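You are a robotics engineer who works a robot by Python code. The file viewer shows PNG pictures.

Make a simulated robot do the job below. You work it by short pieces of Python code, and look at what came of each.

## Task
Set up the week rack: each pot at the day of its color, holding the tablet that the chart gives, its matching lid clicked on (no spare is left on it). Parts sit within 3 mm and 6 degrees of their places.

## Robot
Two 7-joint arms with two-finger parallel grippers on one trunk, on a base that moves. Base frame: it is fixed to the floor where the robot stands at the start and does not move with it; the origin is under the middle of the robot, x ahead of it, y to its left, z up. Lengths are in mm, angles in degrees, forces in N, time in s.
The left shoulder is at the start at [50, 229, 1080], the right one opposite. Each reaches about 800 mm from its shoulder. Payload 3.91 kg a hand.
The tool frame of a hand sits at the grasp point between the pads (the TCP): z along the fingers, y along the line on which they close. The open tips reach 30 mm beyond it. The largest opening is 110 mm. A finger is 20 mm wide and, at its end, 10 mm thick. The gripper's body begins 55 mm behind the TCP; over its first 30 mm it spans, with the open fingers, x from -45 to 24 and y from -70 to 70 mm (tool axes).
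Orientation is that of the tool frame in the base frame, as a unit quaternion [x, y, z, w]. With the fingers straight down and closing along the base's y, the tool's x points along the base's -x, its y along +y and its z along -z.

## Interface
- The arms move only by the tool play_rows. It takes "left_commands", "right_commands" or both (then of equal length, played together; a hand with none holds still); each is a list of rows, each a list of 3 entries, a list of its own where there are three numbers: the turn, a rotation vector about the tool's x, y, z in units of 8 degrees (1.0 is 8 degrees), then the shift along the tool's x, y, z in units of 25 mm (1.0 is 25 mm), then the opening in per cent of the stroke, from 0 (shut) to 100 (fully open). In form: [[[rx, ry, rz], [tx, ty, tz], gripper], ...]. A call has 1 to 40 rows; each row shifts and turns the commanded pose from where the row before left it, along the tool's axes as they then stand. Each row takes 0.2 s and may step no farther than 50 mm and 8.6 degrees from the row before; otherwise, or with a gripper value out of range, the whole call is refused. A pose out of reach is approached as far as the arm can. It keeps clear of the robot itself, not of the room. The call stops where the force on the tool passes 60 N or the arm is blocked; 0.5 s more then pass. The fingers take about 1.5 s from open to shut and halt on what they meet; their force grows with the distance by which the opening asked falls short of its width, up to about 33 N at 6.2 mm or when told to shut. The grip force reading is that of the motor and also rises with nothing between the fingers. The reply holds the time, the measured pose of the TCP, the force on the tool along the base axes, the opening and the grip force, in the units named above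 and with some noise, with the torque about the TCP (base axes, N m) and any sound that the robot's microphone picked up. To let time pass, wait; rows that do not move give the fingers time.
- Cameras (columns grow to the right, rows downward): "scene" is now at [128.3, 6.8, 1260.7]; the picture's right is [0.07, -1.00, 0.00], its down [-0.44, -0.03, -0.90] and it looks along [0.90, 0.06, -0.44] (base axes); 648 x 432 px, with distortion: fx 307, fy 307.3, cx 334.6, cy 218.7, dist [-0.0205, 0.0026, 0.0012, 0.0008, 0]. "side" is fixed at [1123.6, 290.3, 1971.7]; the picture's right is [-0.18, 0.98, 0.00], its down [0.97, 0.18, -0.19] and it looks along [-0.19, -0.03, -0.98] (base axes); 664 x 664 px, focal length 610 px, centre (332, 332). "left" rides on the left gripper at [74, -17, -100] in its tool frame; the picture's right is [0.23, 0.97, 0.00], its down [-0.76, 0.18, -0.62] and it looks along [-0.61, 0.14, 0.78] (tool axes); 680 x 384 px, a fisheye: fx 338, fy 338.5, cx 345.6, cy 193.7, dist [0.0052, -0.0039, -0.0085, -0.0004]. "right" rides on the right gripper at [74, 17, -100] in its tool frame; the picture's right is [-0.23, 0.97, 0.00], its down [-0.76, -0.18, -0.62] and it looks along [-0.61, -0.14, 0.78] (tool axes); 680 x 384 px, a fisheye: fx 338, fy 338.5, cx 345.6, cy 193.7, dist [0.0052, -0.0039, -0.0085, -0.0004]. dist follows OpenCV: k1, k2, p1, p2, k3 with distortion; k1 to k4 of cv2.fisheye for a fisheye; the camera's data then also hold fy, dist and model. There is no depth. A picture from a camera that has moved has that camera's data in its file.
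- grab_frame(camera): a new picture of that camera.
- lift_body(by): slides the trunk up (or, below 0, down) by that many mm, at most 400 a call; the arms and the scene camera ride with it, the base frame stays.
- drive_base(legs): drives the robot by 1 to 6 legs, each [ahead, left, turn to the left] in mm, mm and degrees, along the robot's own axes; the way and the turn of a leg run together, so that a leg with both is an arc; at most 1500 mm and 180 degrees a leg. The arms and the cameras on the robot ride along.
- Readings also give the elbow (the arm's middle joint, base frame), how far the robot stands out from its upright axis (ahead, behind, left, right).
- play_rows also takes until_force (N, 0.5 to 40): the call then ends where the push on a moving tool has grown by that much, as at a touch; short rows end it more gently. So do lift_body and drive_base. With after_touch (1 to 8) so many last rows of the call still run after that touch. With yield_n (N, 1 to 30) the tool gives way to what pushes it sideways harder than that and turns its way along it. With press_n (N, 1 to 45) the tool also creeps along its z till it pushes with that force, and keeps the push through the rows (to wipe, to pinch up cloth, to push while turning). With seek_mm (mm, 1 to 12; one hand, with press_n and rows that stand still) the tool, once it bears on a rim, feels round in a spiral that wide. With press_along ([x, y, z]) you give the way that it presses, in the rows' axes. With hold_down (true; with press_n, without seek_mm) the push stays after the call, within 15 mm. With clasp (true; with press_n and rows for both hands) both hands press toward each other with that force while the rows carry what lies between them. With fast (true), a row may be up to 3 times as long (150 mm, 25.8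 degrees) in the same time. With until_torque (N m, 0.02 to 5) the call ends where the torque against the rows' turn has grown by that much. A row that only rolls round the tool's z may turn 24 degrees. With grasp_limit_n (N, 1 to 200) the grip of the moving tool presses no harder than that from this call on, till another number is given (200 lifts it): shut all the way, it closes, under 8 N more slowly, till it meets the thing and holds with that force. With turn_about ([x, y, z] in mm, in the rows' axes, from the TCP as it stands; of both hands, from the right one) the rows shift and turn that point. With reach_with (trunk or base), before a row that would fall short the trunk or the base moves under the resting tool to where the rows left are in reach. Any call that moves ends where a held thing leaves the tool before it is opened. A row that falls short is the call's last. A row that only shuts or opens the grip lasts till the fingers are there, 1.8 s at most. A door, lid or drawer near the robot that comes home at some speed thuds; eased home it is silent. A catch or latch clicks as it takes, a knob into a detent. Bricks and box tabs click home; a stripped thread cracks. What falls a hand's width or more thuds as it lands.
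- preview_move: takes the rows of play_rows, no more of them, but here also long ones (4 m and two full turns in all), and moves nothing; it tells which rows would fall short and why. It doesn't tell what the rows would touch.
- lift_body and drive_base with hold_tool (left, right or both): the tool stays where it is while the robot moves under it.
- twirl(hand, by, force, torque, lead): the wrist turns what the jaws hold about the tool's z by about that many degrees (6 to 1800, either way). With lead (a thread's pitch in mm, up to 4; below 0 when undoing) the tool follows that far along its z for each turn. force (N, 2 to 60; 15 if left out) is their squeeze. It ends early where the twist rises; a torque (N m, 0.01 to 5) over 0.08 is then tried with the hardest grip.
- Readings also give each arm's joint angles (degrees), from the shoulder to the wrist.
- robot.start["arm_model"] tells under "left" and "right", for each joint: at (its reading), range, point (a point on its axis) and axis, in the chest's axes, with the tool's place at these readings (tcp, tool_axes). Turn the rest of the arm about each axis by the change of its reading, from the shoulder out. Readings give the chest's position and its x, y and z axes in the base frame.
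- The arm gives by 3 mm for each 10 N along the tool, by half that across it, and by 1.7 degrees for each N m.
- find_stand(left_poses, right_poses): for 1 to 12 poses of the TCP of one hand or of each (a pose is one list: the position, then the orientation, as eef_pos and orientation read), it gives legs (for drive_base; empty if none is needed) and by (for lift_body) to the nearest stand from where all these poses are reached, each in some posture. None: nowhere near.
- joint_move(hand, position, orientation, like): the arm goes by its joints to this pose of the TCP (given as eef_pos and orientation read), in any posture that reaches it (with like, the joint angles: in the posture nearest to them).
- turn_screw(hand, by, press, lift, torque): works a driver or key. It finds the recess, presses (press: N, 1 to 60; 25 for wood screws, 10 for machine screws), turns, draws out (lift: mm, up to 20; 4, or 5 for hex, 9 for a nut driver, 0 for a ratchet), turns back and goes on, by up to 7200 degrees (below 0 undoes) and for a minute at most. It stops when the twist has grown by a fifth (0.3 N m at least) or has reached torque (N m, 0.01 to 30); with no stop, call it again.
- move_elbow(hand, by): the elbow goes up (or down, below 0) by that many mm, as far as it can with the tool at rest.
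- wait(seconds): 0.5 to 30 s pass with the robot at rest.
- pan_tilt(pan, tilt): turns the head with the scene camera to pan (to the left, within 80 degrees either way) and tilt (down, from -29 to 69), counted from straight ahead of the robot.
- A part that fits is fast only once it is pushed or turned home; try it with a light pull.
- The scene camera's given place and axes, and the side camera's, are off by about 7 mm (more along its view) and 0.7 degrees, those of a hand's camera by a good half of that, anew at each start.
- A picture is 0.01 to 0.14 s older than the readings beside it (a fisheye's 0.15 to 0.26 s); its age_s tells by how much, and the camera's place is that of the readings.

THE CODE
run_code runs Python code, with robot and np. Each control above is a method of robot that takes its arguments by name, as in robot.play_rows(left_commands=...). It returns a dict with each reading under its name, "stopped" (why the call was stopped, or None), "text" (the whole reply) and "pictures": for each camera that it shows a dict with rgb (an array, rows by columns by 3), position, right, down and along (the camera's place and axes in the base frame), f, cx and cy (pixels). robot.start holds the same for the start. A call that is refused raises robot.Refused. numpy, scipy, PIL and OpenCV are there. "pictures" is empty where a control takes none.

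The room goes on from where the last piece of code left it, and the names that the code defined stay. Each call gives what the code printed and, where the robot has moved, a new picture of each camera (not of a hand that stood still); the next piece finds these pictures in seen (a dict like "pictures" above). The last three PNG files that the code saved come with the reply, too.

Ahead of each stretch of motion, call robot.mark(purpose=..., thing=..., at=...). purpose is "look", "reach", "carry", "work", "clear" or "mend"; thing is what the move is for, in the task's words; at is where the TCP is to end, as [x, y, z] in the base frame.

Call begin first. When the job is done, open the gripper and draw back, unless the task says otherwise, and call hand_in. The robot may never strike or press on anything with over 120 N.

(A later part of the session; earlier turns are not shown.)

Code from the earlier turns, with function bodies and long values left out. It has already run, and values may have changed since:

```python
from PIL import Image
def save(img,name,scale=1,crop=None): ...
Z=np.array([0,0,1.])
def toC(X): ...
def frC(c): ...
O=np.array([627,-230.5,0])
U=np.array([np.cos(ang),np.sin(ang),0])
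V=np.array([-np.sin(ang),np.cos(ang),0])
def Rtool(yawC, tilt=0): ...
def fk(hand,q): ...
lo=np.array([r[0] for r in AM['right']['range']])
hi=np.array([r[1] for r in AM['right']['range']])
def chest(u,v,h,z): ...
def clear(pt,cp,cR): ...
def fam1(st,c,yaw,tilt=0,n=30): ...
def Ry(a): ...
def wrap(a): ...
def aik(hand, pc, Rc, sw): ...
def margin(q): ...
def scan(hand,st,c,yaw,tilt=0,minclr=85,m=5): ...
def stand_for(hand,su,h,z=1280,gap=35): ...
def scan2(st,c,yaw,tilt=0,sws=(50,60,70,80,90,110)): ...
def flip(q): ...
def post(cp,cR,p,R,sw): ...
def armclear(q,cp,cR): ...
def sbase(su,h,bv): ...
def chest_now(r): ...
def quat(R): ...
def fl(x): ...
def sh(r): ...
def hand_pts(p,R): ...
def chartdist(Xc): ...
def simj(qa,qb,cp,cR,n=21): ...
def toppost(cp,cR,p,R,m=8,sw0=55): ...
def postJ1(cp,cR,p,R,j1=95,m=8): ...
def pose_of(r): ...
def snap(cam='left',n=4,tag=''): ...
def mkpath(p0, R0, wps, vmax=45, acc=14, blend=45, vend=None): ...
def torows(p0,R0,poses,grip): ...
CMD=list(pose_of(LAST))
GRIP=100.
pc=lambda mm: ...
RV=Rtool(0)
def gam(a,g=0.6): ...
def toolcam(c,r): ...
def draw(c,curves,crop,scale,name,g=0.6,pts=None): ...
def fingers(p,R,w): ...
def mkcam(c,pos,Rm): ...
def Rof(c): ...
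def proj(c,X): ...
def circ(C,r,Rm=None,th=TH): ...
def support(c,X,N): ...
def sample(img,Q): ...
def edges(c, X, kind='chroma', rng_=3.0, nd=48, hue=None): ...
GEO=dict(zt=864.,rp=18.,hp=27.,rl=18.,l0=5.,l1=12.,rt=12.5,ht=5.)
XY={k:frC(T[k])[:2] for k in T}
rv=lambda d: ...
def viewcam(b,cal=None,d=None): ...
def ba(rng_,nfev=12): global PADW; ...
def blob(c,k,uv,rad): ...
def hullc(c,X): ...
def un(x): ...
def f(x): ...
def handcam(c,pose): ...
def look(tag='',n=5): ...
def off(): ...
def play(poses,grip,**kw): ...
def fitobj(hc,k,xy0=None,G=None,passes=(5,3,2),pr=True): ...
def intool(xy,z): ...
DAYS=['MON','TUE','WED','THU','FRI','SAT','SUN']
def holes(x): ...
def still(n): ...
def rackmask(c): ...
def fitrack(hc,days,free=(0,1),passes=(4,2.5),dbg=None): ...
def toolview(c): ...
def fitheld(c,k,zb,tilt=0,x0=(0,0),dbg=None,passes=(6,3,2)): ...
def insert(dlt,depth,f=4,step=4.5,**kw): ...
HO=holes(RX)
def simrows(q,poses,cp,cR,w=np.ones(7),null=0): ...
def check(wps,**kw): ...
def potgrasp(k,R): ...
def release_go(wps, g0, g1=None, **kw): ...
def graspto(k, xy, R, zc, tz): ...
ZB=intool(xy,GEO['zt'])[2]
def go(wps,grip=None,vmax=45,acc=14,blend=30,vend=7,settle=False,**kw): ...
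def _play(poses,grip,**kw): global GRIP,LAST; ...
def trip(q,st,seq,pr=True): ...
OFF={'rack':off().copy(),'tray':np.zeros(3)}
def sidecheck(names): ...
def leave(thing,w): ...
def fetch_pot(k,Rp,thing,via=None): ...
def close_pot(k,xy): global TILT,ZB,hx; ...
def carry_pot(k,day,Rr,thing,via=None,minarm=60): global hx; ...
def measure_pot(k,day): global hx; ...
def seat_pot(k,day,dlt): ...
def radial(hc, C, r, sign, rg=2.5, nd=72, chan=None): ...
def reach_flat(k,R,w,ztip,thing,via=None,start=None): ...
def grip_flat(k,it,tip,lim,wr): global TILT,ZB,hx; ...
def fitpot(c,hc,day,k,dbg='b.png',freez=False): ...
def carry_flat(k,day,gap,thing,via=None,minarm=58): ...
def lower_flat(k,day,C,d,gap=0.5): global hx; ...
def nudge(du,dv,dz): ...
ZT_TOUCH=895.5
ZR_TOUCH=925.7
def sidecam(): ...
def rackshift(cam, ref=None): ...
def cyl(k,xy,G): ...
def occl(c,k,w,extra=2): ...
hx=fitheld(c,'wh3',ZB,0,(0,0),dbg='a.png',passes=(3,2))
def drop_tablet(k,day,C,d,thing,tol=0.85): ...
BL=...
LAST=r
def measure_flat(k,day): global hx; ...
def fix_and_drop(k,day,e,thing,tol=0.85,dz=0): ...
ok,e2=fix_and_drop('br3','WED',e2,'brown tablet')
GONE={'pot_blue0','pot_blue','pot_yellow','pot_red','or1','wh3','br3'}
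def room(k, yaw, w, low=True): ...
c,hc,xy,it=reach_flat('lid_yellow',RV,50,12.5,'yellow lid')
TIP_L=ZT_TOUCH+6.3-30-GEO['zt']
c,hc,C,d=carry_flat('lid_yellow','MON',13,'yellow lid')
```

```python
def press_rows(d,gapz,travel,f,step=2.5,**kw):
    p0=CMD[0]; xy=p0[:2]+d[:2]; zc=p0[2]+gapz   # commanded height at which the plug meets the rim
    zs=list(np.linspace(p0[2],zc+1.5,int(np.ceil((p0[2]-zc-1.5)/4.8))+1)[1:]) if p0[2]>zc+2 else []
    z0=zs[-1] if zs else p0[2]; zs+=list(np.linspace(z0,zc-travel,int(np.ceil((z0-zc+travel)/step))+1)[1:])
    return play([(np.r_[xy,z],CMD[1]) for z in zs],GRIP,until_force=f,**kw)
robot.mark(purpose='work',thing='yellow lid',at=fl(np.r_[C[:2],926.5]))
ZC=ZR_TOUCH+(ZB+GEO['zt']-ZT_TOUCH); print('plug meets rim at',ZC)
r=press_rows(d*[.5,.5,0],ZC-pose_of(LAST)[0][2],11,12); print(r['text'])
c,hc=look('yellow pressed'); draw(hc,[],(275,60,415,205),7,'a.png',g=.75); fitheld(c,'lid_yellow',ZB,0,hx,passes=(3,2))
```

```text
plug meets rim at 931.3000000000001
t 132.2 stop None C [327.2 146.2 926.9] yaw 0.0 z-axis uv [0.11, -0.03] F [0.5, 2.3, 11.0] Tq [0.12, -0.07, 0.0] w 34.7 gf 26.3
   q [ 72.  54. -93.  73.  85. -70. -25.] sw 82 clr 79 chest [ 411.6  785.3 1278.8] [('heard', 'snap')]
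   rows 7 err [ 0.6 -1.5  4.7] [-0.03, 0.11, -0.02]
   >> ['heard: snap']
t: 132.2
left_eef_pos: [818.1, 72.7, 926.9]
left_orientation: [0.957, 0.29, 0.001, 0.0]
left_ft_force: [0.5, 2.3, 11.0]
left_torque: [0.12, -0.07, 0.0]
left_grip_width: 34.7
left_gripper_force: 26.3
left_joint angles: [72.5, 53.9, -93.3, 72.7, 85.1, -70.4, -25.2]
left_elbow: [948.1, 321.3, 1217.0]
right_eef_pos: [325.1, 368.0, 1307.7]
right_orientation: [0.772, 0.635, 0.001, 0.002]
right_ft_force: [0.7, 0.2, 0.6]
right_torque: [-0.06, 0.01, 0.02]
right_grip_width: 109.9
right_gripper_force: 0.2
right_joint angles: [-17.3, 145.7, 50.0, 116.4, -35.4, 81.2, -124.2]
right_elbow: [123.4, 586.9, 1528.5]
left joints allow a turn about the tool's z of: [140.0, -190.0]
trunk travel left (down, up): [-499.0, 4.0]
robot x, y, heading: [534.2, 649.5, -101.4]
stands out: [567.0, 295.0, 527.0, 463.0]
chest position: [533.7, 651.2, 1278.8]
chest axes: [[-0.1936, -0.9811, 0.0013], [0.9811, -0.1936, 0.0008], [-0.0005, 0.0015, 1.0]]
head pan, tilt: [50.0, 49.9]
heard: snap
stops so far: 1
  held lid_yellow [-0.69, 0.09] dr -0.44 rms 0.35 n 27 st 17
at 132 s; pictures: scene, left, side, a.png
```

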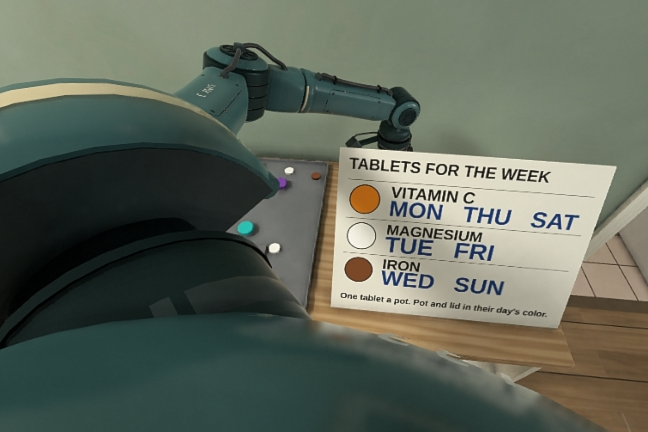

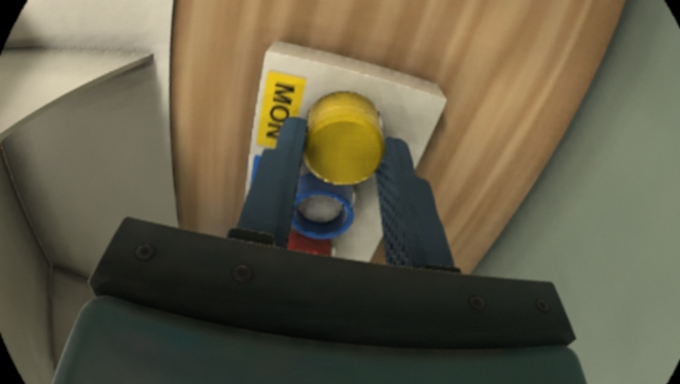

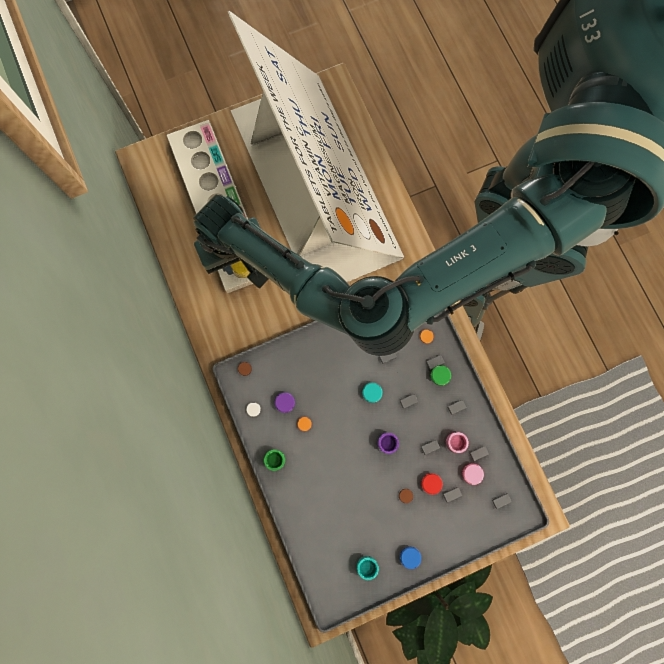

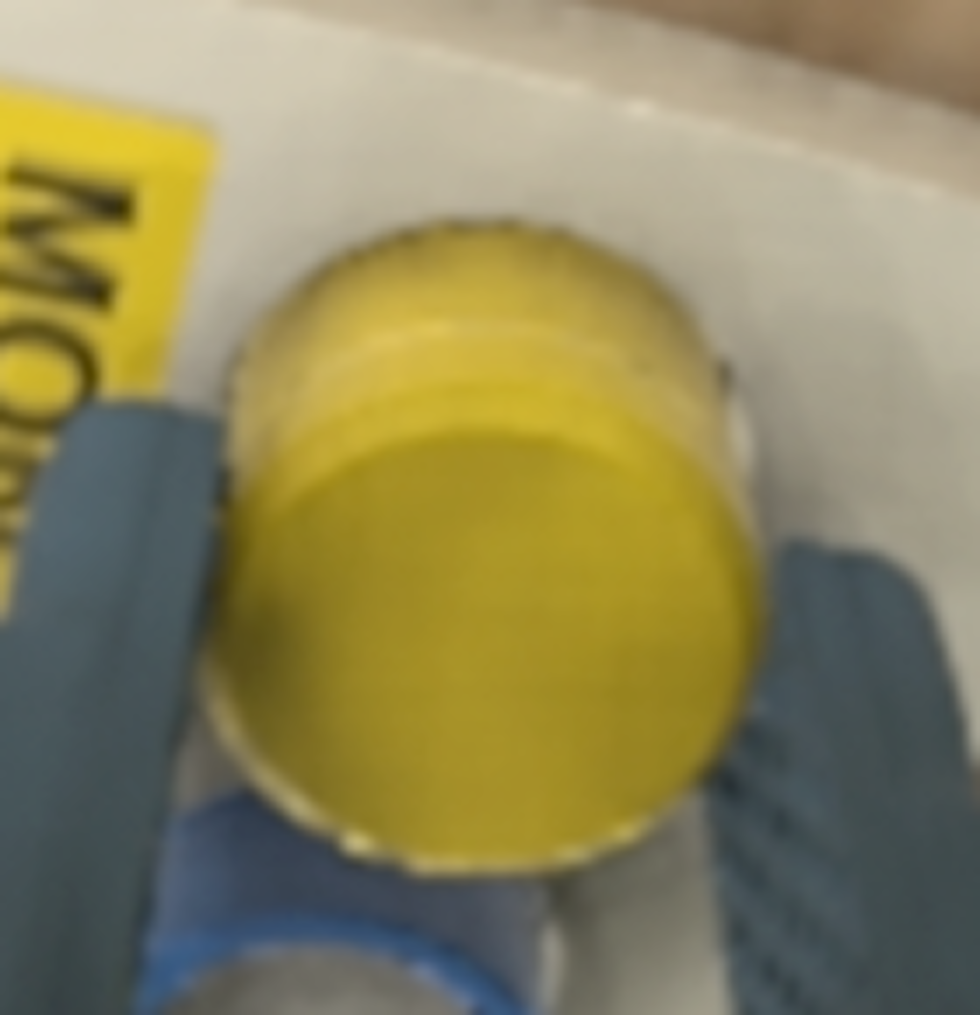

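```python
cP=c
def pull(dz):
    p0=CMD[0].copy(); t=p0+[0,0,dz]
    return play([(p0+[0,0,dz*.5],CMD[1]),(p0+[0,0,dz*.9],CMD[1]),(t,CMD[1]),(t,CMD[1])],GRIP)
ZHOME=pose_of(LAST)[0][2]; dz=ZHOME+0.8+4-CMD[0][2]
robot.mark(purpose='work',thing='yellow lid',at=fl(CMD[0]+[0,0,dz]))
r=pull(dz)
c,hc=look('yellow pulled')
def pair(a,b,name='a.png'): Image.fromarray(np.hstack([draw(handcam(v,v['pose']),[],(290,75,400,200),6,None,g=.7) for v in(a,b)])).save(name)
pair(cP,c)
```

```text
t 133.1 stop None C [327.9 145.9 931.5] yaw 0.0 z-axis uv [0.14, 0.08] F [-0.1, 0.1, 0.3] Tq [0.0, -0.01, -0.03] w 34.7 gf 25.6
   q [ 73.  54. -93.  74.  85. -71. -25.] sw 82 clr 83 chest [ 411.1  781.9 1277.5] []
   rows 4 err [ 1.3 -1.8 -0.2] [0.08, 0.14, -0.02]
at 133 s; pictures: scene, left, side, a.png
```

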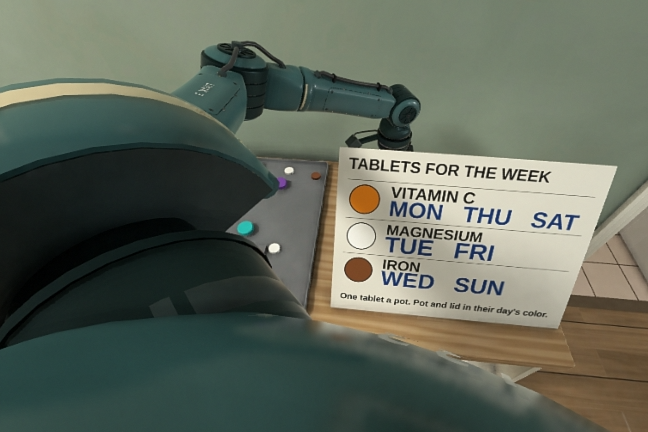

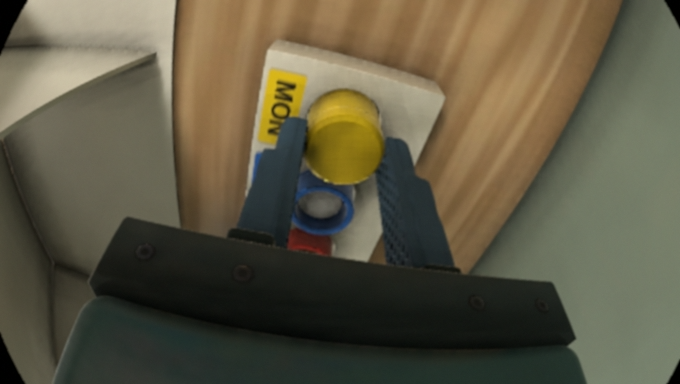

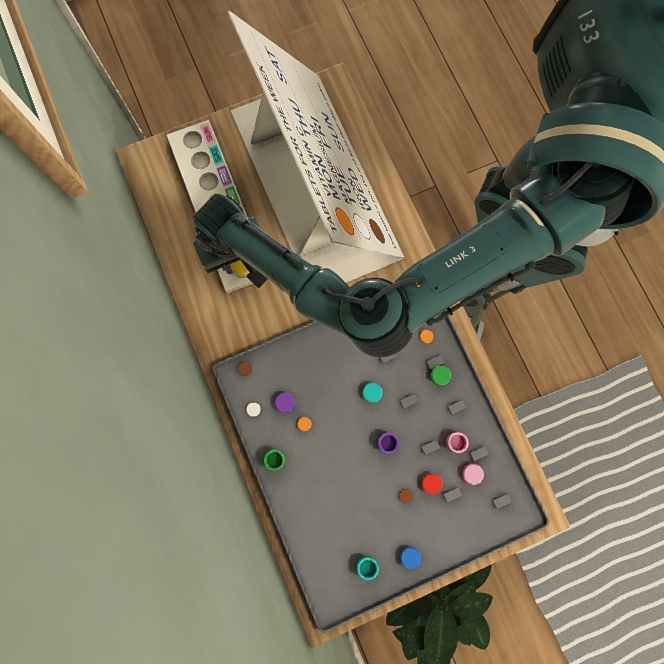

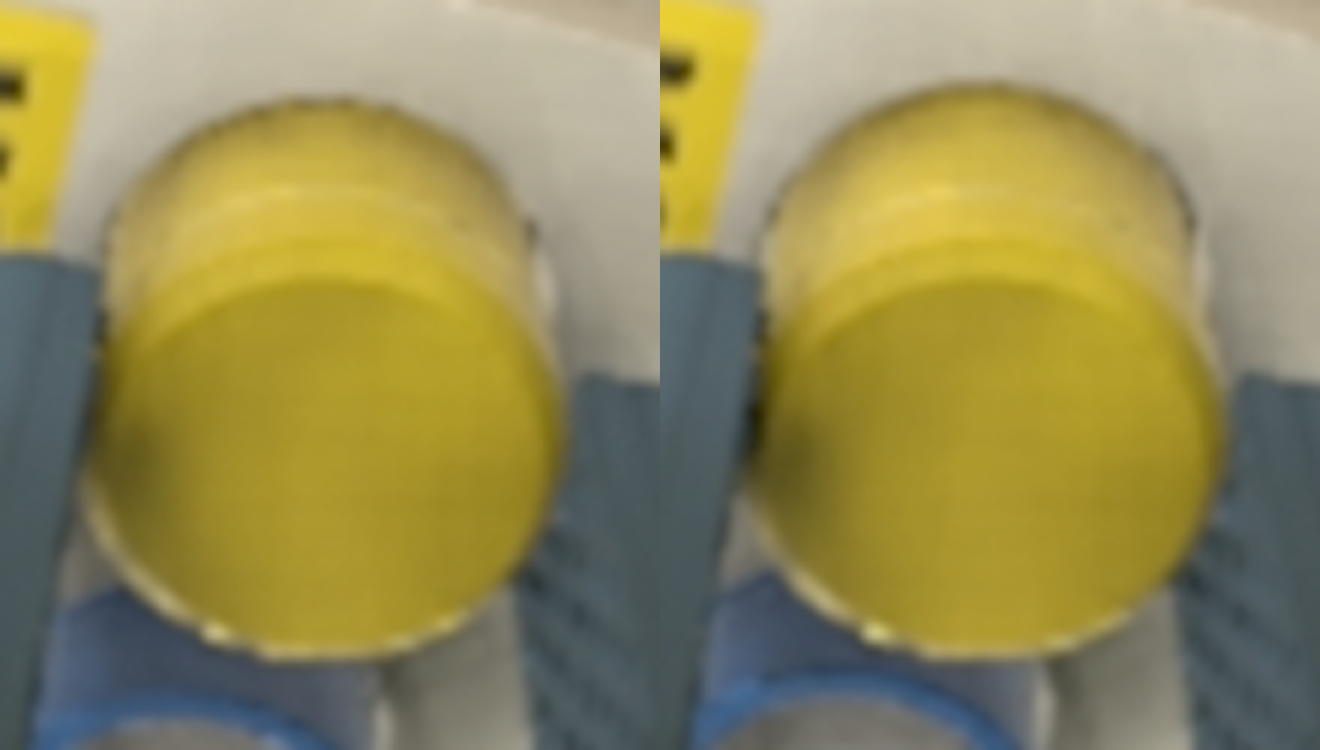

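```python
def setdown(thing,dz=4.2):
    robot.mark(purpose='clear',thing=thing,at=fl(CMD[0]-[0,0,dz]))
    p0=CMD[0].copy(); t=p0-[0,0,dz]
    return play([(p0-[0,0,dz*.7],CMD[1]),(t,CMD[1]),(t,CMD[1])],[GRIP,GRIP,pc(48)])
setdown('yellow lid'); GONE.add('lid_yellow')
def fetch_lid(k,day,thing,R=RV,w=50,via=None,rvia=None):
    global hx
    c,hc,xy,it=reach_flat(k,R,w,12.5,thing,via=via); assert abs(it[0])<5 and abs(it[1])<5 and LAST['left_ft_force'][2]<3
    c,hc=grip_flat(k,it,TIP_L+.2,28,(33,36.5)); hx[1]=0.15; GONE.add(k)
    return carry_flat(k,day,13,thing,via=rvia)
sidecheck(['lid_blue'])
OFF['tray']=-0.5*U-1.0*V+[0,0,-0.8]; OFF['rack']=1.2*U-1.9*V+[0,0,-.8]
c,hc,C,d=fetch_lid('lid_blue','TUE','blue lid')
```

```text
t 134.0 stop None C [327.7 145.7 926.9] yaw 0.0 z-axis uv [0.14, 0.08] F [-0.9, -0.7, 0.9] Tq [-0.02, 0.02, 0.03] w 48.2 gf 0.1
   q [ 72.  54. -93.  73.  85. -71. -25.] sw 82 clr 81 chest [ 411.1  782.1 1277.6] []
   rows 3 err [ 1.1 -2.  -0.6] [0.08, 0.14, -0.02]
  side {'lid_blue': [0.0, 0.2]}
  plan rows 19 end q [  91.  110. -137.   52.  122.  -55. -113.] margin 10(j3) arm clr min 87 end 354 hand-chart 41 wall 70 err 0.1
t 138.4 stop None C [926.7 215.5 905.9] yaw -0.1 z-axis uv [0.0, 0.0] F [0.2, -0.6, 0.0] Tq [0.0, -0.02, -0.06] w 50.3 gf 0.1
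   q [  94.  109. -140.   51.  123.  -55. -114.] sw 47 clr 356 chest [ 412.6  782.8 1280.7] []
   rows 21 err [ 1.4 -0.2 -0.6] [0.0, 0.0, 0.09]
  fit lid_blue [923.7 215.6] moved [-1.2  0.9] n 46 rms 0.48 dr -0.09 st 15
  in tool [-3.  -0.  42.7]
t 140.1 stop None C [923.2 214.6 901.3] yaw 0.0 z-axis uv [0.03, 0.11] F [0.1, -0.6, -0.4] Tq [0.01, -0.04, 0.02] w 34.4 gf 26.0
   q [  94.  109. -141.   51.  123.  -54. -113.] sw 47 clr 356 chest [ 412.7  782.8 1280.7] []
   rows 3 err [ 0.9 -1.1 -1.3] [0.11, 0.03, -0.02]
  held lid_blue [-0.69, 0.2] dr 0.05 rms 0.17 n 37 st 12
  ZB 38.1
  plan rows 20 end q [ 73.  46. -93.  66.  85. -72. -24.] margin 14(j3) arm clr min 70 end 70 hand-chart 37 wall 71 err 0.1
t 144.9 stop None C [280.9 147.9 941.7] yaw -0.1 z-axis uv [0.07, 0.22] F [0.3, 0.1, 0.5] Tq [0.0, 0.01, 0.01] w 34.4 gf 26.2
   q [ 74.  47. -91.  68.  85. -74. -24.] sw 85 clr 78 chest [ 412.3  782.7 1276.8] []
   rows 22 err [ 0.8 -1.6 -1.8] [0.22, 0.07, 0.09]
  held lid_blue [-1.01, 0.09] dr -0.16 rms 0.47 n 35 st 10
  slip [-0.3 -0.1]
  pot TUE [280.1, 149.32, 891.6] vs hole [-0.5  1.9] [(21, -0.07, 0.35), (5, -0.09, 0.16)]
  pot-part [0.03, 1.41, -12.05]
at 145 s; pictures: scene, left, side, a.png, b.png
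```

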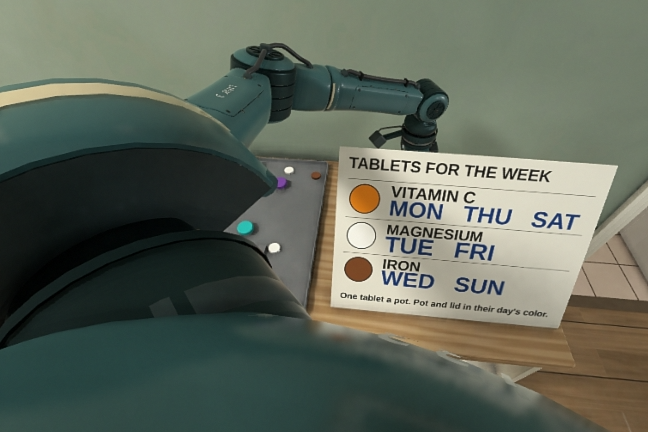

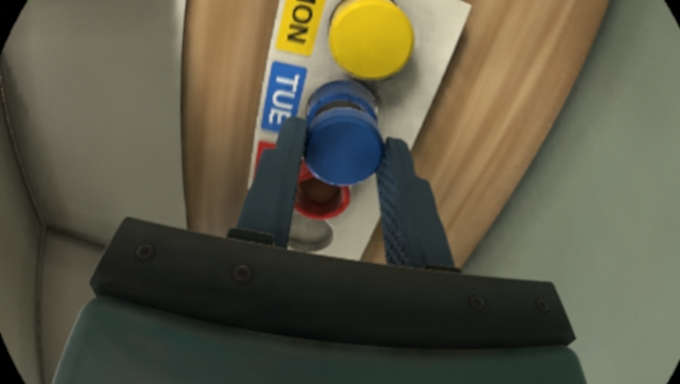

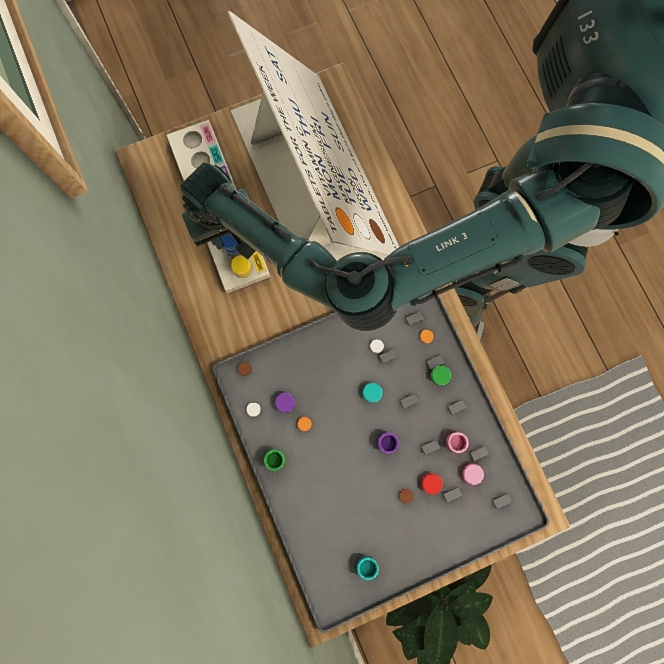

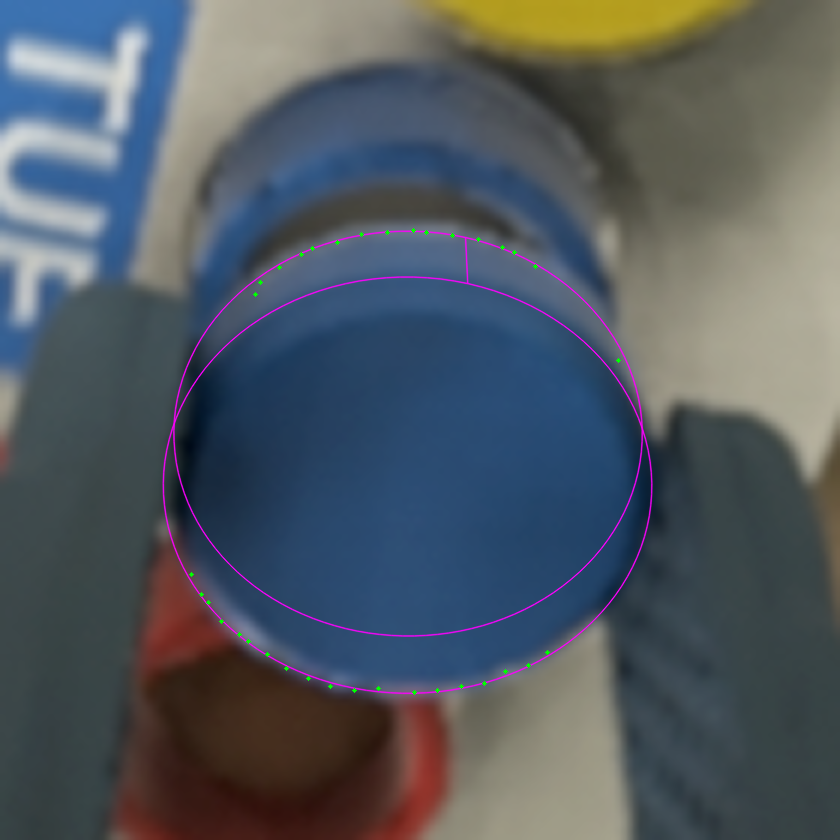

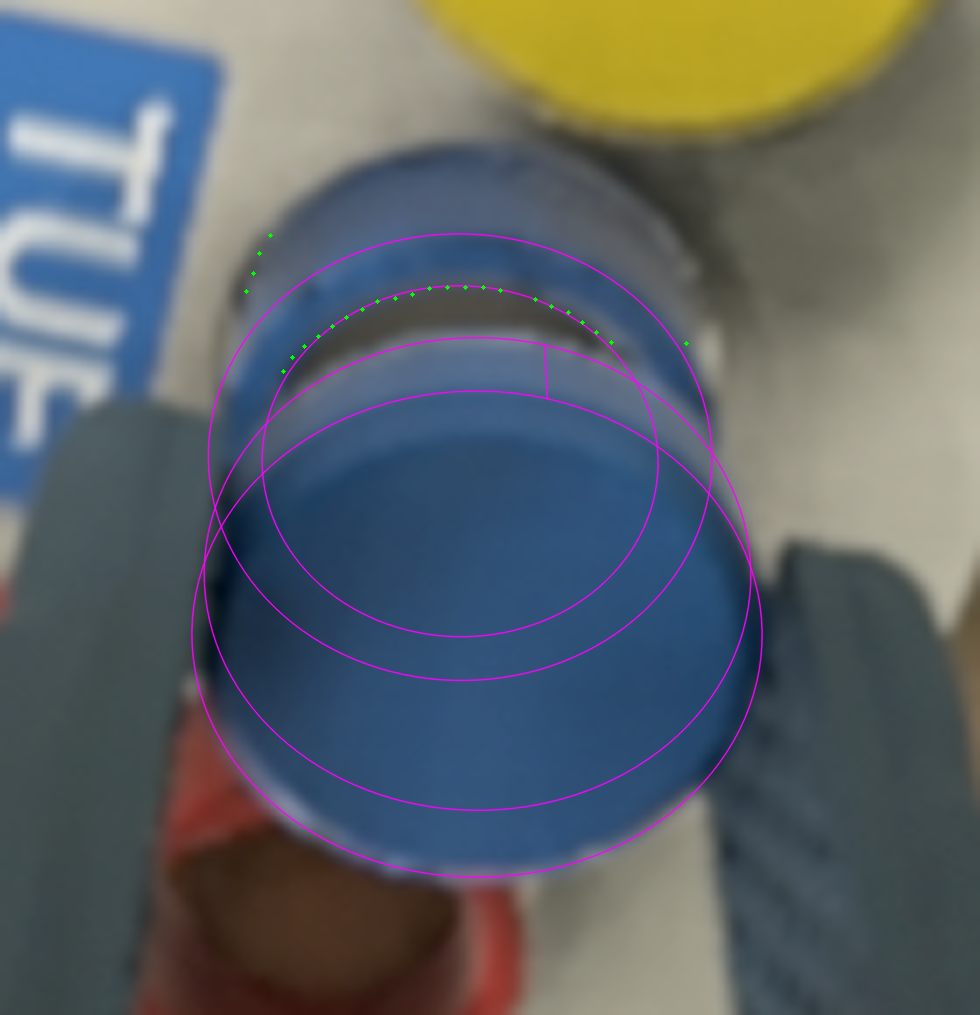

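```python
def close_lid(k,C,d,thing):
    global cP
    robot.mark(purpose='work',thing=thing,at=fl(np.r_[C[:2],926.5]))
    zr=.5*(pose_of(LAST)[0][2]+CMD[0][2]-0.8); ZC=ZR_TOUCH+(ZB+GEO['zt']-ZT_TOUCH)
    r=press_rows(d,ZC-zr,11,14)
    cP,hc=look(k+' pressed'); zh=pose_of(LAST)[0][2]; print('  sunk %.1f'%(ZC-zh))
    if 'snap' not in str(r.get('heard')): print('  NO SNAP'); draw(hc,[],(275,60,415,205),7,'a.png',g=.7); return False
    dz=zh+0.8+4-CMD[0][2]; r=pull(dz); c,hc=look(k+' pulled'); pair(cP,c); return True
ok=close_lid('lid_blue',C,0.0*U+0.75*V,'blue lid')
```

```text
t 146.6 stop None C [280.6 148.9 926. ] yaw 0.0 z-axis uv [0.0, 0.0] F [0.1, 2.3, 10.8] Tq [0.05, -0.06, 0.0] w 34.4 gf 26.3
   q [ 73.  46. -92.  66.  85. -72. -24.] sw 84 clr 70 chest [ 411.4  784.  1279.2] [('heard', 'snap')]
   rows 7 err [ 0.5 -1.3  4.2] [0.0, 0.0, -0.02]
   >> ['heard: snap']
  sunk 5.5
t 147.5 stop None C [281.2 148.1 928.2] yaw 0.0 z-axis uv [0.07, 0.22] F [0.9, 0.1, -0.8] Tq [0.02, 0.02, -0.01] w 34.4 gf 26.0
   q [ 73.  46. -92.  66.  85. -72. -24.] sw 84 clr 72 chest [ 411.2  782.1 1278.3] []
   rows 4 err [ 1.1 -2.2 -2.6] [0.22, 0.07, -0.02]
at 148 s; pictures: scene, left, side, a.png
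```

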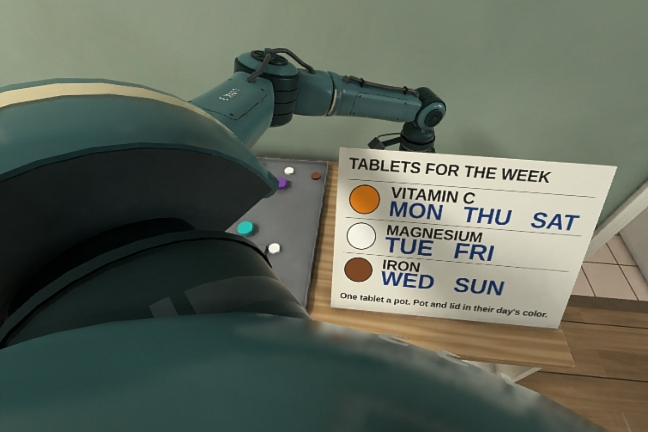

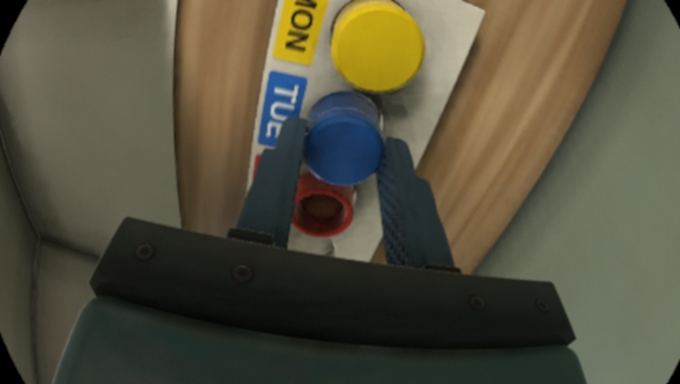

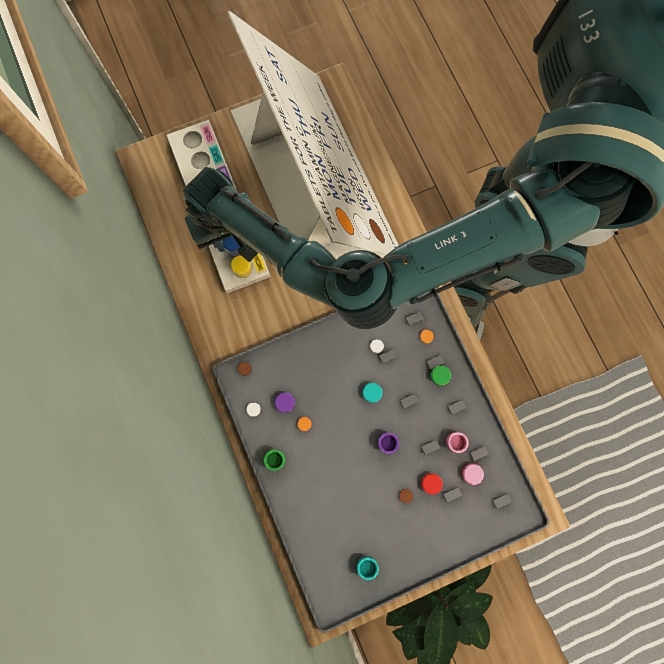

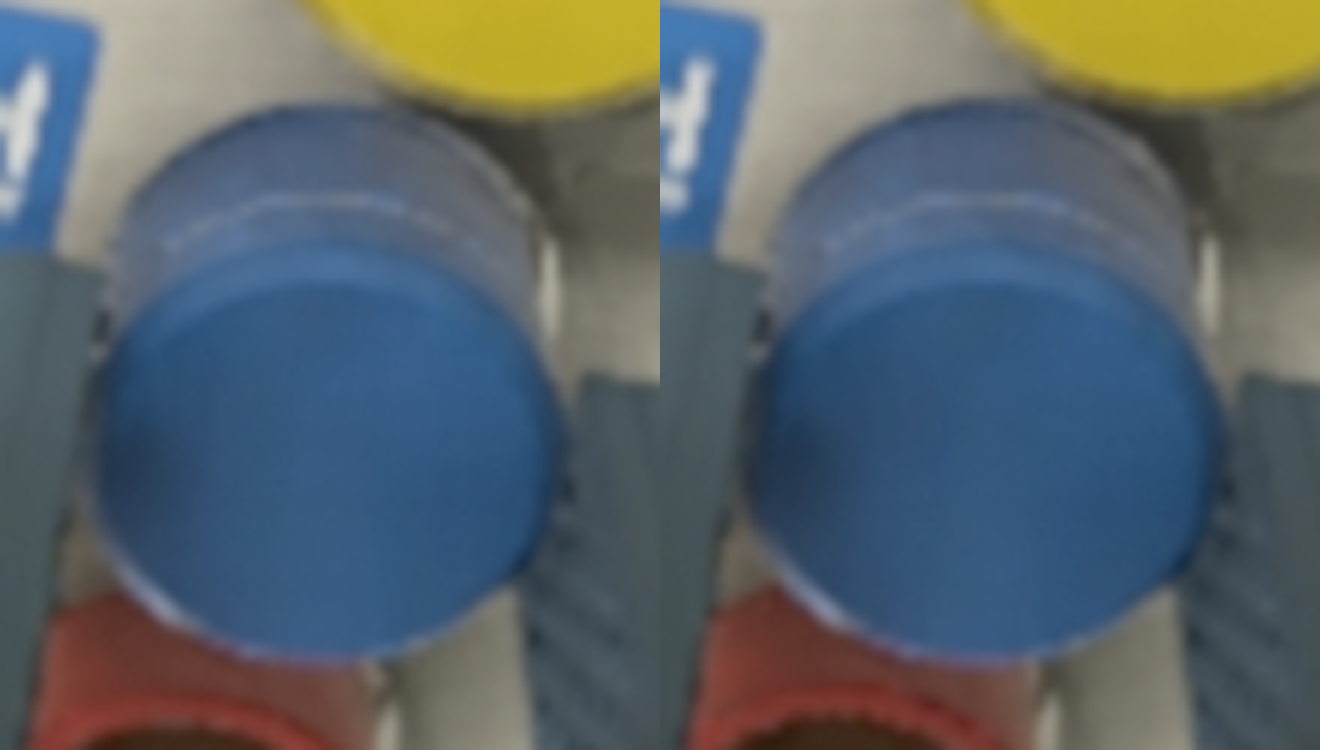

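```python
def clr2(q,cp,cR):
    p,R,pt,ax=fk('left',q); W=pt@cR.T+cp; e=W[3]; a=cR@ax[3]
    b1=np.cross(a,Z); b1/=np.linalg.norm(b1); b2=np.cross(a,b1); th=np.linspace(0,6.28,24)[:,None]
    H=np.r_[e+42*a+45*(np.cos(th)*b1+np.sin(th)*b2),e-42*a+45*(np.cos(th)*b1+np.sin(th)*b2),[e+42*a,e-42*a]]
    return clear(pt,cp,cR)[0]-36,chartdist(toC(H)).min(),toC(e)
cp,cR=chest_now(LAST); print('WED from A',clr2([74,38,-93,57,86,-73,-24],cp,cR))
def postJ(cp,cR,p,R,j1):
    pc_=cR.T@(p-cp); Rc=cR.T@R; o=[]
    for sw in np.arange(30,125,1.0):
        qs,E,Wp=aik('left',pc_,Rc,sw)
        o+=[flip(q) for q in qs]
    return min(o,key=lambda q:abs(q[0]-j1)+10*max(0,5-margin(q))) if o else None
for su,h in((365,-135),(345,-135),(365,-145)):
    st=sbase(su,h,782); cp,cR=chest(*st[:3],1278); print(su,h,toC(cp+cR@[50,229,0]))
    for day in DAYS[2:]:
        o=''
        for j1 in(73,88):
            q=postJ(cp,cR,np.r_[HO[day][:2],925],RV,j1); a,b,e=clr2(q,cp,cR); o+='  J1 %d: fore %3d elbow %3d %s'%(q[0],a,b,np.round(e))
        print('  ',day,o)
    print('   reach',{k:round(np.linalg.norm(np.r_[XY[k],1086]-(cp+cR@[50,229,0]))) for k in('br2','lid_pink','lid_red','pot_pink','pot_green','lid_purple','or2')})
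```

```text
WED from A (np.float64(28.38677316632497), np.float64(38.4584291493704), array([ 488.6,  286.9, 1206.6]))
365 -135 [ 365.   584.7 1278. ]
Traceback (most recent call last):
  File "code68", line 19, in <module>
    q=postJ(cp,cR,np.r_[HO[day][:2],925],RV,j1); a,b,e=clr2(q,cp,cR); o+='  J1 %d: fore %3d elbow %3d %s'%(q[0],a,b,np.round(e))
  File "code68", line 11, in postJ
    qs,E,Wp=aik('left',pc_,Rc,sw)
            ~~~^^^^^^^^^^^^^^^^^^
  File "code13", line 10, in aik
    a/=d; bend=np.pi-np.arccos((L1**2+L2**2-d*d)/(2*L1*L2)); q4=bend+OFF
                                                                ~~~~^~~~
TypeError: unsupported operand type(s) for +: 'float' and 'dict'
at 148 s; pictures: none, as the robot has not moved
```

```python
EOFF=np.arctan2(20,310)+np.arctan2(20,300)
import types
aik=types.FunctionType(aik.__code__.replace(co_names=tuple('EOFF' if n=='OFF' else n for n in aik.__code__.co_names)),globals())
for su,h in((365,-135),(345,-135),(365,-145)):
    st=sbase(su,h,782); cp,cR=chest(*st[:3],1278); print(su,h,toC(cp+cR@[50,229,0]))
    for day in DAYS[2:]:
        o=''
        for j1 in(73,88):
            q=postJ(cp,cR,np.r_[HO[day][:2],925],RV,j1); a,b,e=clr2(q,cp,cR); o+='  J1 %d: fore %3d elbow %3d %s'%(q[0],a,b,np.round(e))
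        print('  ',day,o)
    print('   reach',{k:round(np.linalg.norm(np.r_[XY[k],1086]-(cp+cR@[50,229,0]))) for k in('br2','lid_pink','lid_red','pot_pink','pot_green','lid_purple','or2')})
```

```text
365 -135 [ 365.   584.7 1278. ]
   WED   J1 72: fore  39 elbow  54 [ 468.  295. 1234.]  J1 87: fore  52 elbow  78 [ 455.  288. 1263.]
   THU   J1 73: fore  38 elbow  45 [ 431.  286. 1227.]  J1 88: fore  55 elbow  78 [ 415.  278. 1263.]
   FRI   J1 72: fore  35 elbow  36 [ 392.  281. 1216.]  J1 88: fore  55 elbow  76 [ 372.  275. 1261.]
   SAT   J1 72: fore  29 elbow  27 [ 348.  283. 1207.]  J1 87: fore  53 elbow  73 [ 326.  277. 1259.]
   SUN   J1 73: fore  22 elbow  22 [ 300.  291. 1201.]  J1 88: fore  48 elbow  71 [ 275.  288. 1258.]
   reach {'br2': 602, 'lid_pink': 555, 'lid_red': 575, 'pot_pink': 504, 'pot_green': 636, 'lid_purple': 551, 'or2': 559}
345 -135 [ 345.   584.7 1278. ]
   WED   J1 72: fore  38 elbow  56 [ 463.  300. 1238.]  J1 88: fore  51 elbow  80 [ 451.  293. 1264.]
   THU   J1 73: fore  39 elbow  48 [ 428.  289. 1230.]  J1 87: fore  53 elbow  77 [ 414.  282. 1262.]
   FRI   J1 72: fore  36 elbow  39 [ 389.  283. 1220.]  J1 87: fore  55 elbow  75 [ 372.  276. 1261.]
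   SAT   J1 73: fore  33 elbow  33 [ 347.  281. 1213.]  J1 88: fore  54 elbow  74 [ 327.  275. 1260.]
   SUN   J1 73: fore  26 elbow  24 [ 302.  286. 1204.]  J1 87: fore  50 elbow  72 [ 278.  282. 1258.]
   reach {'br2': 618, 'lid_pink': 572, 'lid_red': 591, 'pot_pink': 521, 'pot_green': 647, 'lid_purple': 559, 'or2': 569}
365 -145 [ 365.   565.7 1278. ]
   WED   J1 74: fore  53 elbow  70 [ 470.  275. 1251.]  J1 88: fore  59 elbow  83 [ 463.  271. 1267.]
   THU   J1 73: fore  52 elbow  59 [ 435.  265. 1240.]  J1 87: fore  62 elbow  80 [ 423.  261. 1264.]
   FRI   J1 72: fore  50 elbow  50 [ 396.  260. 1229.]  J1 87: fore  62 elbow  79 [ 380.  256. 1263.]
   SAT   J1 73: fore  46 elbow  43 [ 353.  261. 1221.]  J1 88: fore  61 elbow  78 [ 334.  257. 1262.]
   SUN   J1 73: fore  37 elbow  33 [ 308.  268. 1211.]  J1 88: fore  56 elbow  73 [ 285.  266. 1259.]
   reach {'br2': 592, 'lid_pink': 548, 'lid_red': 566, 'pot_pink': 496, 'pot_green': 621, 'lid_purple': 535, 'or2': 544}
at 148 s; pictures: none, as the robot has not moved
```

```python
PICK={'lid_red':(60,0),'pot_green':(90,16),'pot_purple':(0,8),'pot_pink':(0,8),'or2':(0,0),'or3':(0,0),'wh1':(10,0),'br2':(0,0),'lid_green':(0,0),'lid_purple':(10,0),'lid_teal':(0,0),'lid_pink':(-30,0)}
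DAYOF={'lid_red':'WED','pot_green':'THU','pot_purple':'FRI','pot_pink':'SUN','or2':'THU','or3':'SAT','wh1':'FRI','br2':'SUN','lid_green':'THU','lid_purple':'FRI','lid_teal':'SAT','lid_pink':'SUN'}
for su,h in((372,-140),(372,-145)):
    st=sbase(su,h,781); cp,cR=chest(*st[:3],1278); print(su,h,toC(cp+cR@[50,229,0]))
    q=postJ(cp,cR,np.r_[HO['SAT'][:2],915],RV,74); p,R=np.r_[HO['SAT'][:2],915],RV
    for k,(yw,tl) in PICK.items():
        Rp=Rtool(yw,tl); Rr=Rtool(0,tl); day=DAYOF[k]; c0=toC(p); g=toC(np.r_[XY[k],881 if k[:3]=='pot' else 870]-Rp@[0,0,26]); h_=[*toC(HO[day])[:2],913 if k[:3]=='pot' else 925]
        mid=[(frC([500,150,968]),Rr)]
        ps=mkpath(p,R,[(frC([c0[0],c0[1],966]),R)]+mid+[(frC([g[0],max(g[1],110),952]),Rp),(frC(g),Rp)],blend=30); q1=simrows(q,ps,cp,cR)
        e1=max(np.linalg.norm(cp+cR@fk('left',a)[0]-b[0]) for a,b in zip(q1,ps))
        ps2=mkpath(frC(g),Rp,[(frC([g[0],max(g[1],110),952]),Rp)]+mid+[(frC([h_[0],h_[1],966]),Rr),(frC(h_),Rr)],blend=30); q2=simrows(q1[-1],ps2,cp,cR); q=q2[-1]; p,R=frC(h_),Rr
        qq=np.r_[q1,q2]; mm=np.minimum(qq-lo,hi-qq).min(0); a,b,e=clr2(q,cp,cR)
        print('  %-10s'%k,day,np.round(q1[-1]),np.round(q),'margin %.0f(j%d)'%(mm.min(),mm.argmin()+1),'fore %d elbow %d'%(a,b),'err %.1f'%e1,'hand %d'%min(chartdist(toC(hand_pts(*x))).min() for x in ps+ps2))
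```

```text
372 -140 [ 372.   573.4 1278. ]
  lid_red    WED [  96.  131. -134.   53.  113.  -57.  -63.] [ 72.  72. -97.  85.  86. -66. -25.] margin 13(j3) fore 46 elbow 60 err 0.1 hand 32
  pot_green  THU [  79.   96. -141.   47.  151.  -36.  -26.] [  72.   71. -100.   84.   95.  -48.  -30.] margin 6(j3) fore 39 elbow 56 err 0.1 hand 31
  pot_purple FRI [  91.  128. -129.   66.  116.  -58. -112.] [ 72.  60. -96.  78.  89. -59. -23.] margin 17(j2) fore 38 elbow 41 err 0.1 hand 30
  pot_pink   SUN [  89.  145. -128.   73.  113.  -57. -122.] [ 72.  44. -93.  62.  89. -63. -22.] margin 1(j2) fore 27 elbow 24 err 0.0 hand 27
  or2        THU [  80.  102. -130.   61.  122.  -49.  -94.] [ 72.  64. -95.  81.  85. -68. -22.] margin 17(j3) fore 44 elbow 48 err 0.1 hand 29
  or3        SAT [  72.  139. -135.  122.   66.  -35.  -50.] [ 73.  49. -92.  68.  85. -72. -20.] margin 4(j2) fore 36 elbow 33 err 0.1 hand 31
  wh1        FRI [  67.  124. -124.  112.   80.  -37.  -41.] [ 71.  57. -92.  75.  84. -70. -20.] margin 17(j2) fore 40 elbow 38 err 0.0 hand 33
  br2        SUN [ 106.  121. -141.   38.  116.  -61. -127.] [ 72.  40. -88.  57.  83. -74. -21.] margin 6(j3) fore 25 elbow 22 err 0.1 hand 29
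  lid_green  THU [  70.  141. -135.  109.   88.  -32.  -77.] [ 67.  64. -88.  81.  83. -70. -22.] margin 2(j2) fore 39 elbow 40 err 0.0 hand 32
  lid_purple FRI [  65.   97. -116.   64.  121.  -48.  -76.] [ 68.  57. -87.  75.  82. -72. -21.] margin 31(j3) fore 35 elbow 32 err 0.1 hand 33
  lid_teal   SAT [  69.  122. -125.   94.  103.  -38.  -78.] [ 69.  49. -86.  68.  81. -74. -20.] margin 20(j2) fore 29 elbow 23 err 0.1 hand 31
  lid_pink   SUN [  92.  141. -132.   62.  111.  -54. -156.] [ 69.  39. -83.  57.  80. -76. -22.] margin 4(j2) fore 19 elbow 14 err 0.1 hand 29
372 -145 [ 372.   564.7 1278. ]
  lid_red    WED [  96.  138. -132.   55.  110.  -57.  -62.] [ 73.  77. -99.  88.  87. -64. -23.] margin 7(j2) fore 53 elbow 68 err 0.0 hand 32
  pot_green  THU [  90.  105. -142.   51.  136.  -37.  -19.] [  73.   76. -103.   87.   96.  -46.  -29.] margin 5(j3) fore 46 elbow 64 err 0.1 hand 31
  pot_purple FRI [  92.  136. -128.   68.  113.  -59. -111.] [ 72.  65. -98.  80.  90. -57. -21.] margin 10(j2) fore 46 elbow 49 err 0.1 hand 30
  pot_pink   SUN [  83.  147. -134.   74.  123.  -51. -126.] [ 62.  49. -77.  65.  80. -68. -21.] margin 0(j2) fore 14 elbow 6 err 0.1 hand 27
  or2        THU [  68.  105. -127.   64.  132.  -44.  -97.] [ 56.  69. -75.  83.  80. -72. -21.] margin 20(j3) fore 37 elbow 33 err 0.1 hand 29
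  or3        SAT [  61.  135. -138.  123.   59.  -22.  -36.] [ 59.  53. -71.  70.  75. -78. -19.] margin 9(j3) fore 17 elbow 8 err 0.1 hand 31
  wh1        FRI [  40.  119. -116.  114.   86.  -16.  -33.] [ 54.  61. -68.  78.  76. -77. -20.] margin 20(j2) fore 21 elbow 14 err 0.1 hand 33
  br2        SUN [  97.  124. -146.   41.  130.  -56. -129.] [ 59.  43. -65.  60.  69. -82. -21.] margin 1(j3) fore 0 elbow 0 err 0.1 hand 29
  lid_green  THU [  55.  132. -141.  110.  106.  -11.  -83.] [ 45.  68. -60.  83.  76. -76. -22.] margin 6(j3) fore 22 elbow 15 err 0.1 hand 32
  lid_purple FRI [  43.  101. -105.   67.  135.  -41.  -81.] [ 48.  59. -58.  78.  72. -80. -21.] margin 29(j5) fore 7 elbow 1 err 0.1 hand 33
  lid_teal   SAT [  51.  120. -125.   96.  123.  -24.  -88.] [ 51.  50. -56.  70.  67. -84. -21.] margin 21(j2) fore -7 elbow 0 err 0.0 hand 31
  lid_pink   SUN [  86.  143. -140.   63.  124.  -48. -160.] [ 54.  41. -54.  60.  62. -86. -23.] margin 2(j2) fore -18 elbow 0 err 0.1 hand 29
at 148 s; pictures: none, as the robot has not moved
```

```python
setdown('blue lid',3.2)
sidecheck(['pot_teal'])
RT=Rtool(100,10); OFF['tray']=0.5*U-1.0*V+[0,0,-1.0]
c,hc=fetch_pot('pot_teal',RT,'teal pot'); GONE.add('pot_teal')
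cam=sidecam(); rackshift(cam); save(cam['rgb'],'b.png',6,(165,110,285,300))
```

```text
t 148.4 stop None C [281.1 146.9 926.2] yaw 0.0 z-axis uv [0.14, 0.08] F [-0.2, 0.0, 0.3] Tq [0.01, -0.01, -0.02] w 48.5 gf 0.0
   q [ 73.  46. -92.  66.  85. -72. -24.] sw 84 clr 71 chest [ 411.2  782.  1278.4] []
   rows 3 err [ 1.  -3.3 -1.4] [0.08, 0.14, -0.02]
  side {'pot_teal': [0.7, 0.0]}
  plan rows 23 end q [  90.  100. -145.   47.  138.  -44.  -17.] margin 2(j3) arm clr min 78 end 343 hand-chart 39 wall 61 err 0.1
t 153.7 stop None C [910.7 145.2 904.3] yaw 99.8 z-axis uv [1.67, -9.68] F [0.6, 0.9, 0.1] Tq [0.0, 0.0, -0.01] w 54.5 gf 0.2
   q [  81.   97. -145.   45.  152.  -42.  -22.] sw 27 clr 338 chest [ 411.4  782.4 1277.2] []
   rows 24 err [ 2.7 -0.2 -3.3] [0.04, 0.13, 0.18]
  fit pot_teal [910.8 140.1] moved [1.5 0.1] n 48 rms 0.34 dr -1.00 st 11
  in tool [-1.  -0.8 23.8]
t 155.0 stop None C [910.4 145.3 904.7] yaw 99.8 z-axis uv [1.67, -9.68] F [-0.7, 1.1, -0.6] Tq [0.02, 0.03, -0.03] w 35.2 gf 12.0
   q [  81.   97. -145.   45.  151.  -42.  -22.] sw 27 clr 339 chest [ 411.5  782.5 1277.4] []
   rows 1 err [ 2.4 -0.1 -2.9] [0.04, 0.13, 0.18]
   >> ['left_mean force: [-0.25, 0.18, -0.04]']
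  fit pot_teal [911.7 139.2] moved [ 2.4 -0.8] n 45 rms 0.32 dr -0.59 st 9
  held pot_teal [0.93, 0.25] dr -0.55 rms 0.15 n 42 st 10
  ZB 41.9 tilt 9.9
  rack shift [-1.0, -0.13, 0.0] cc 0.945
at 155 s; pictures: scene, left, side, a.png, b.png
```

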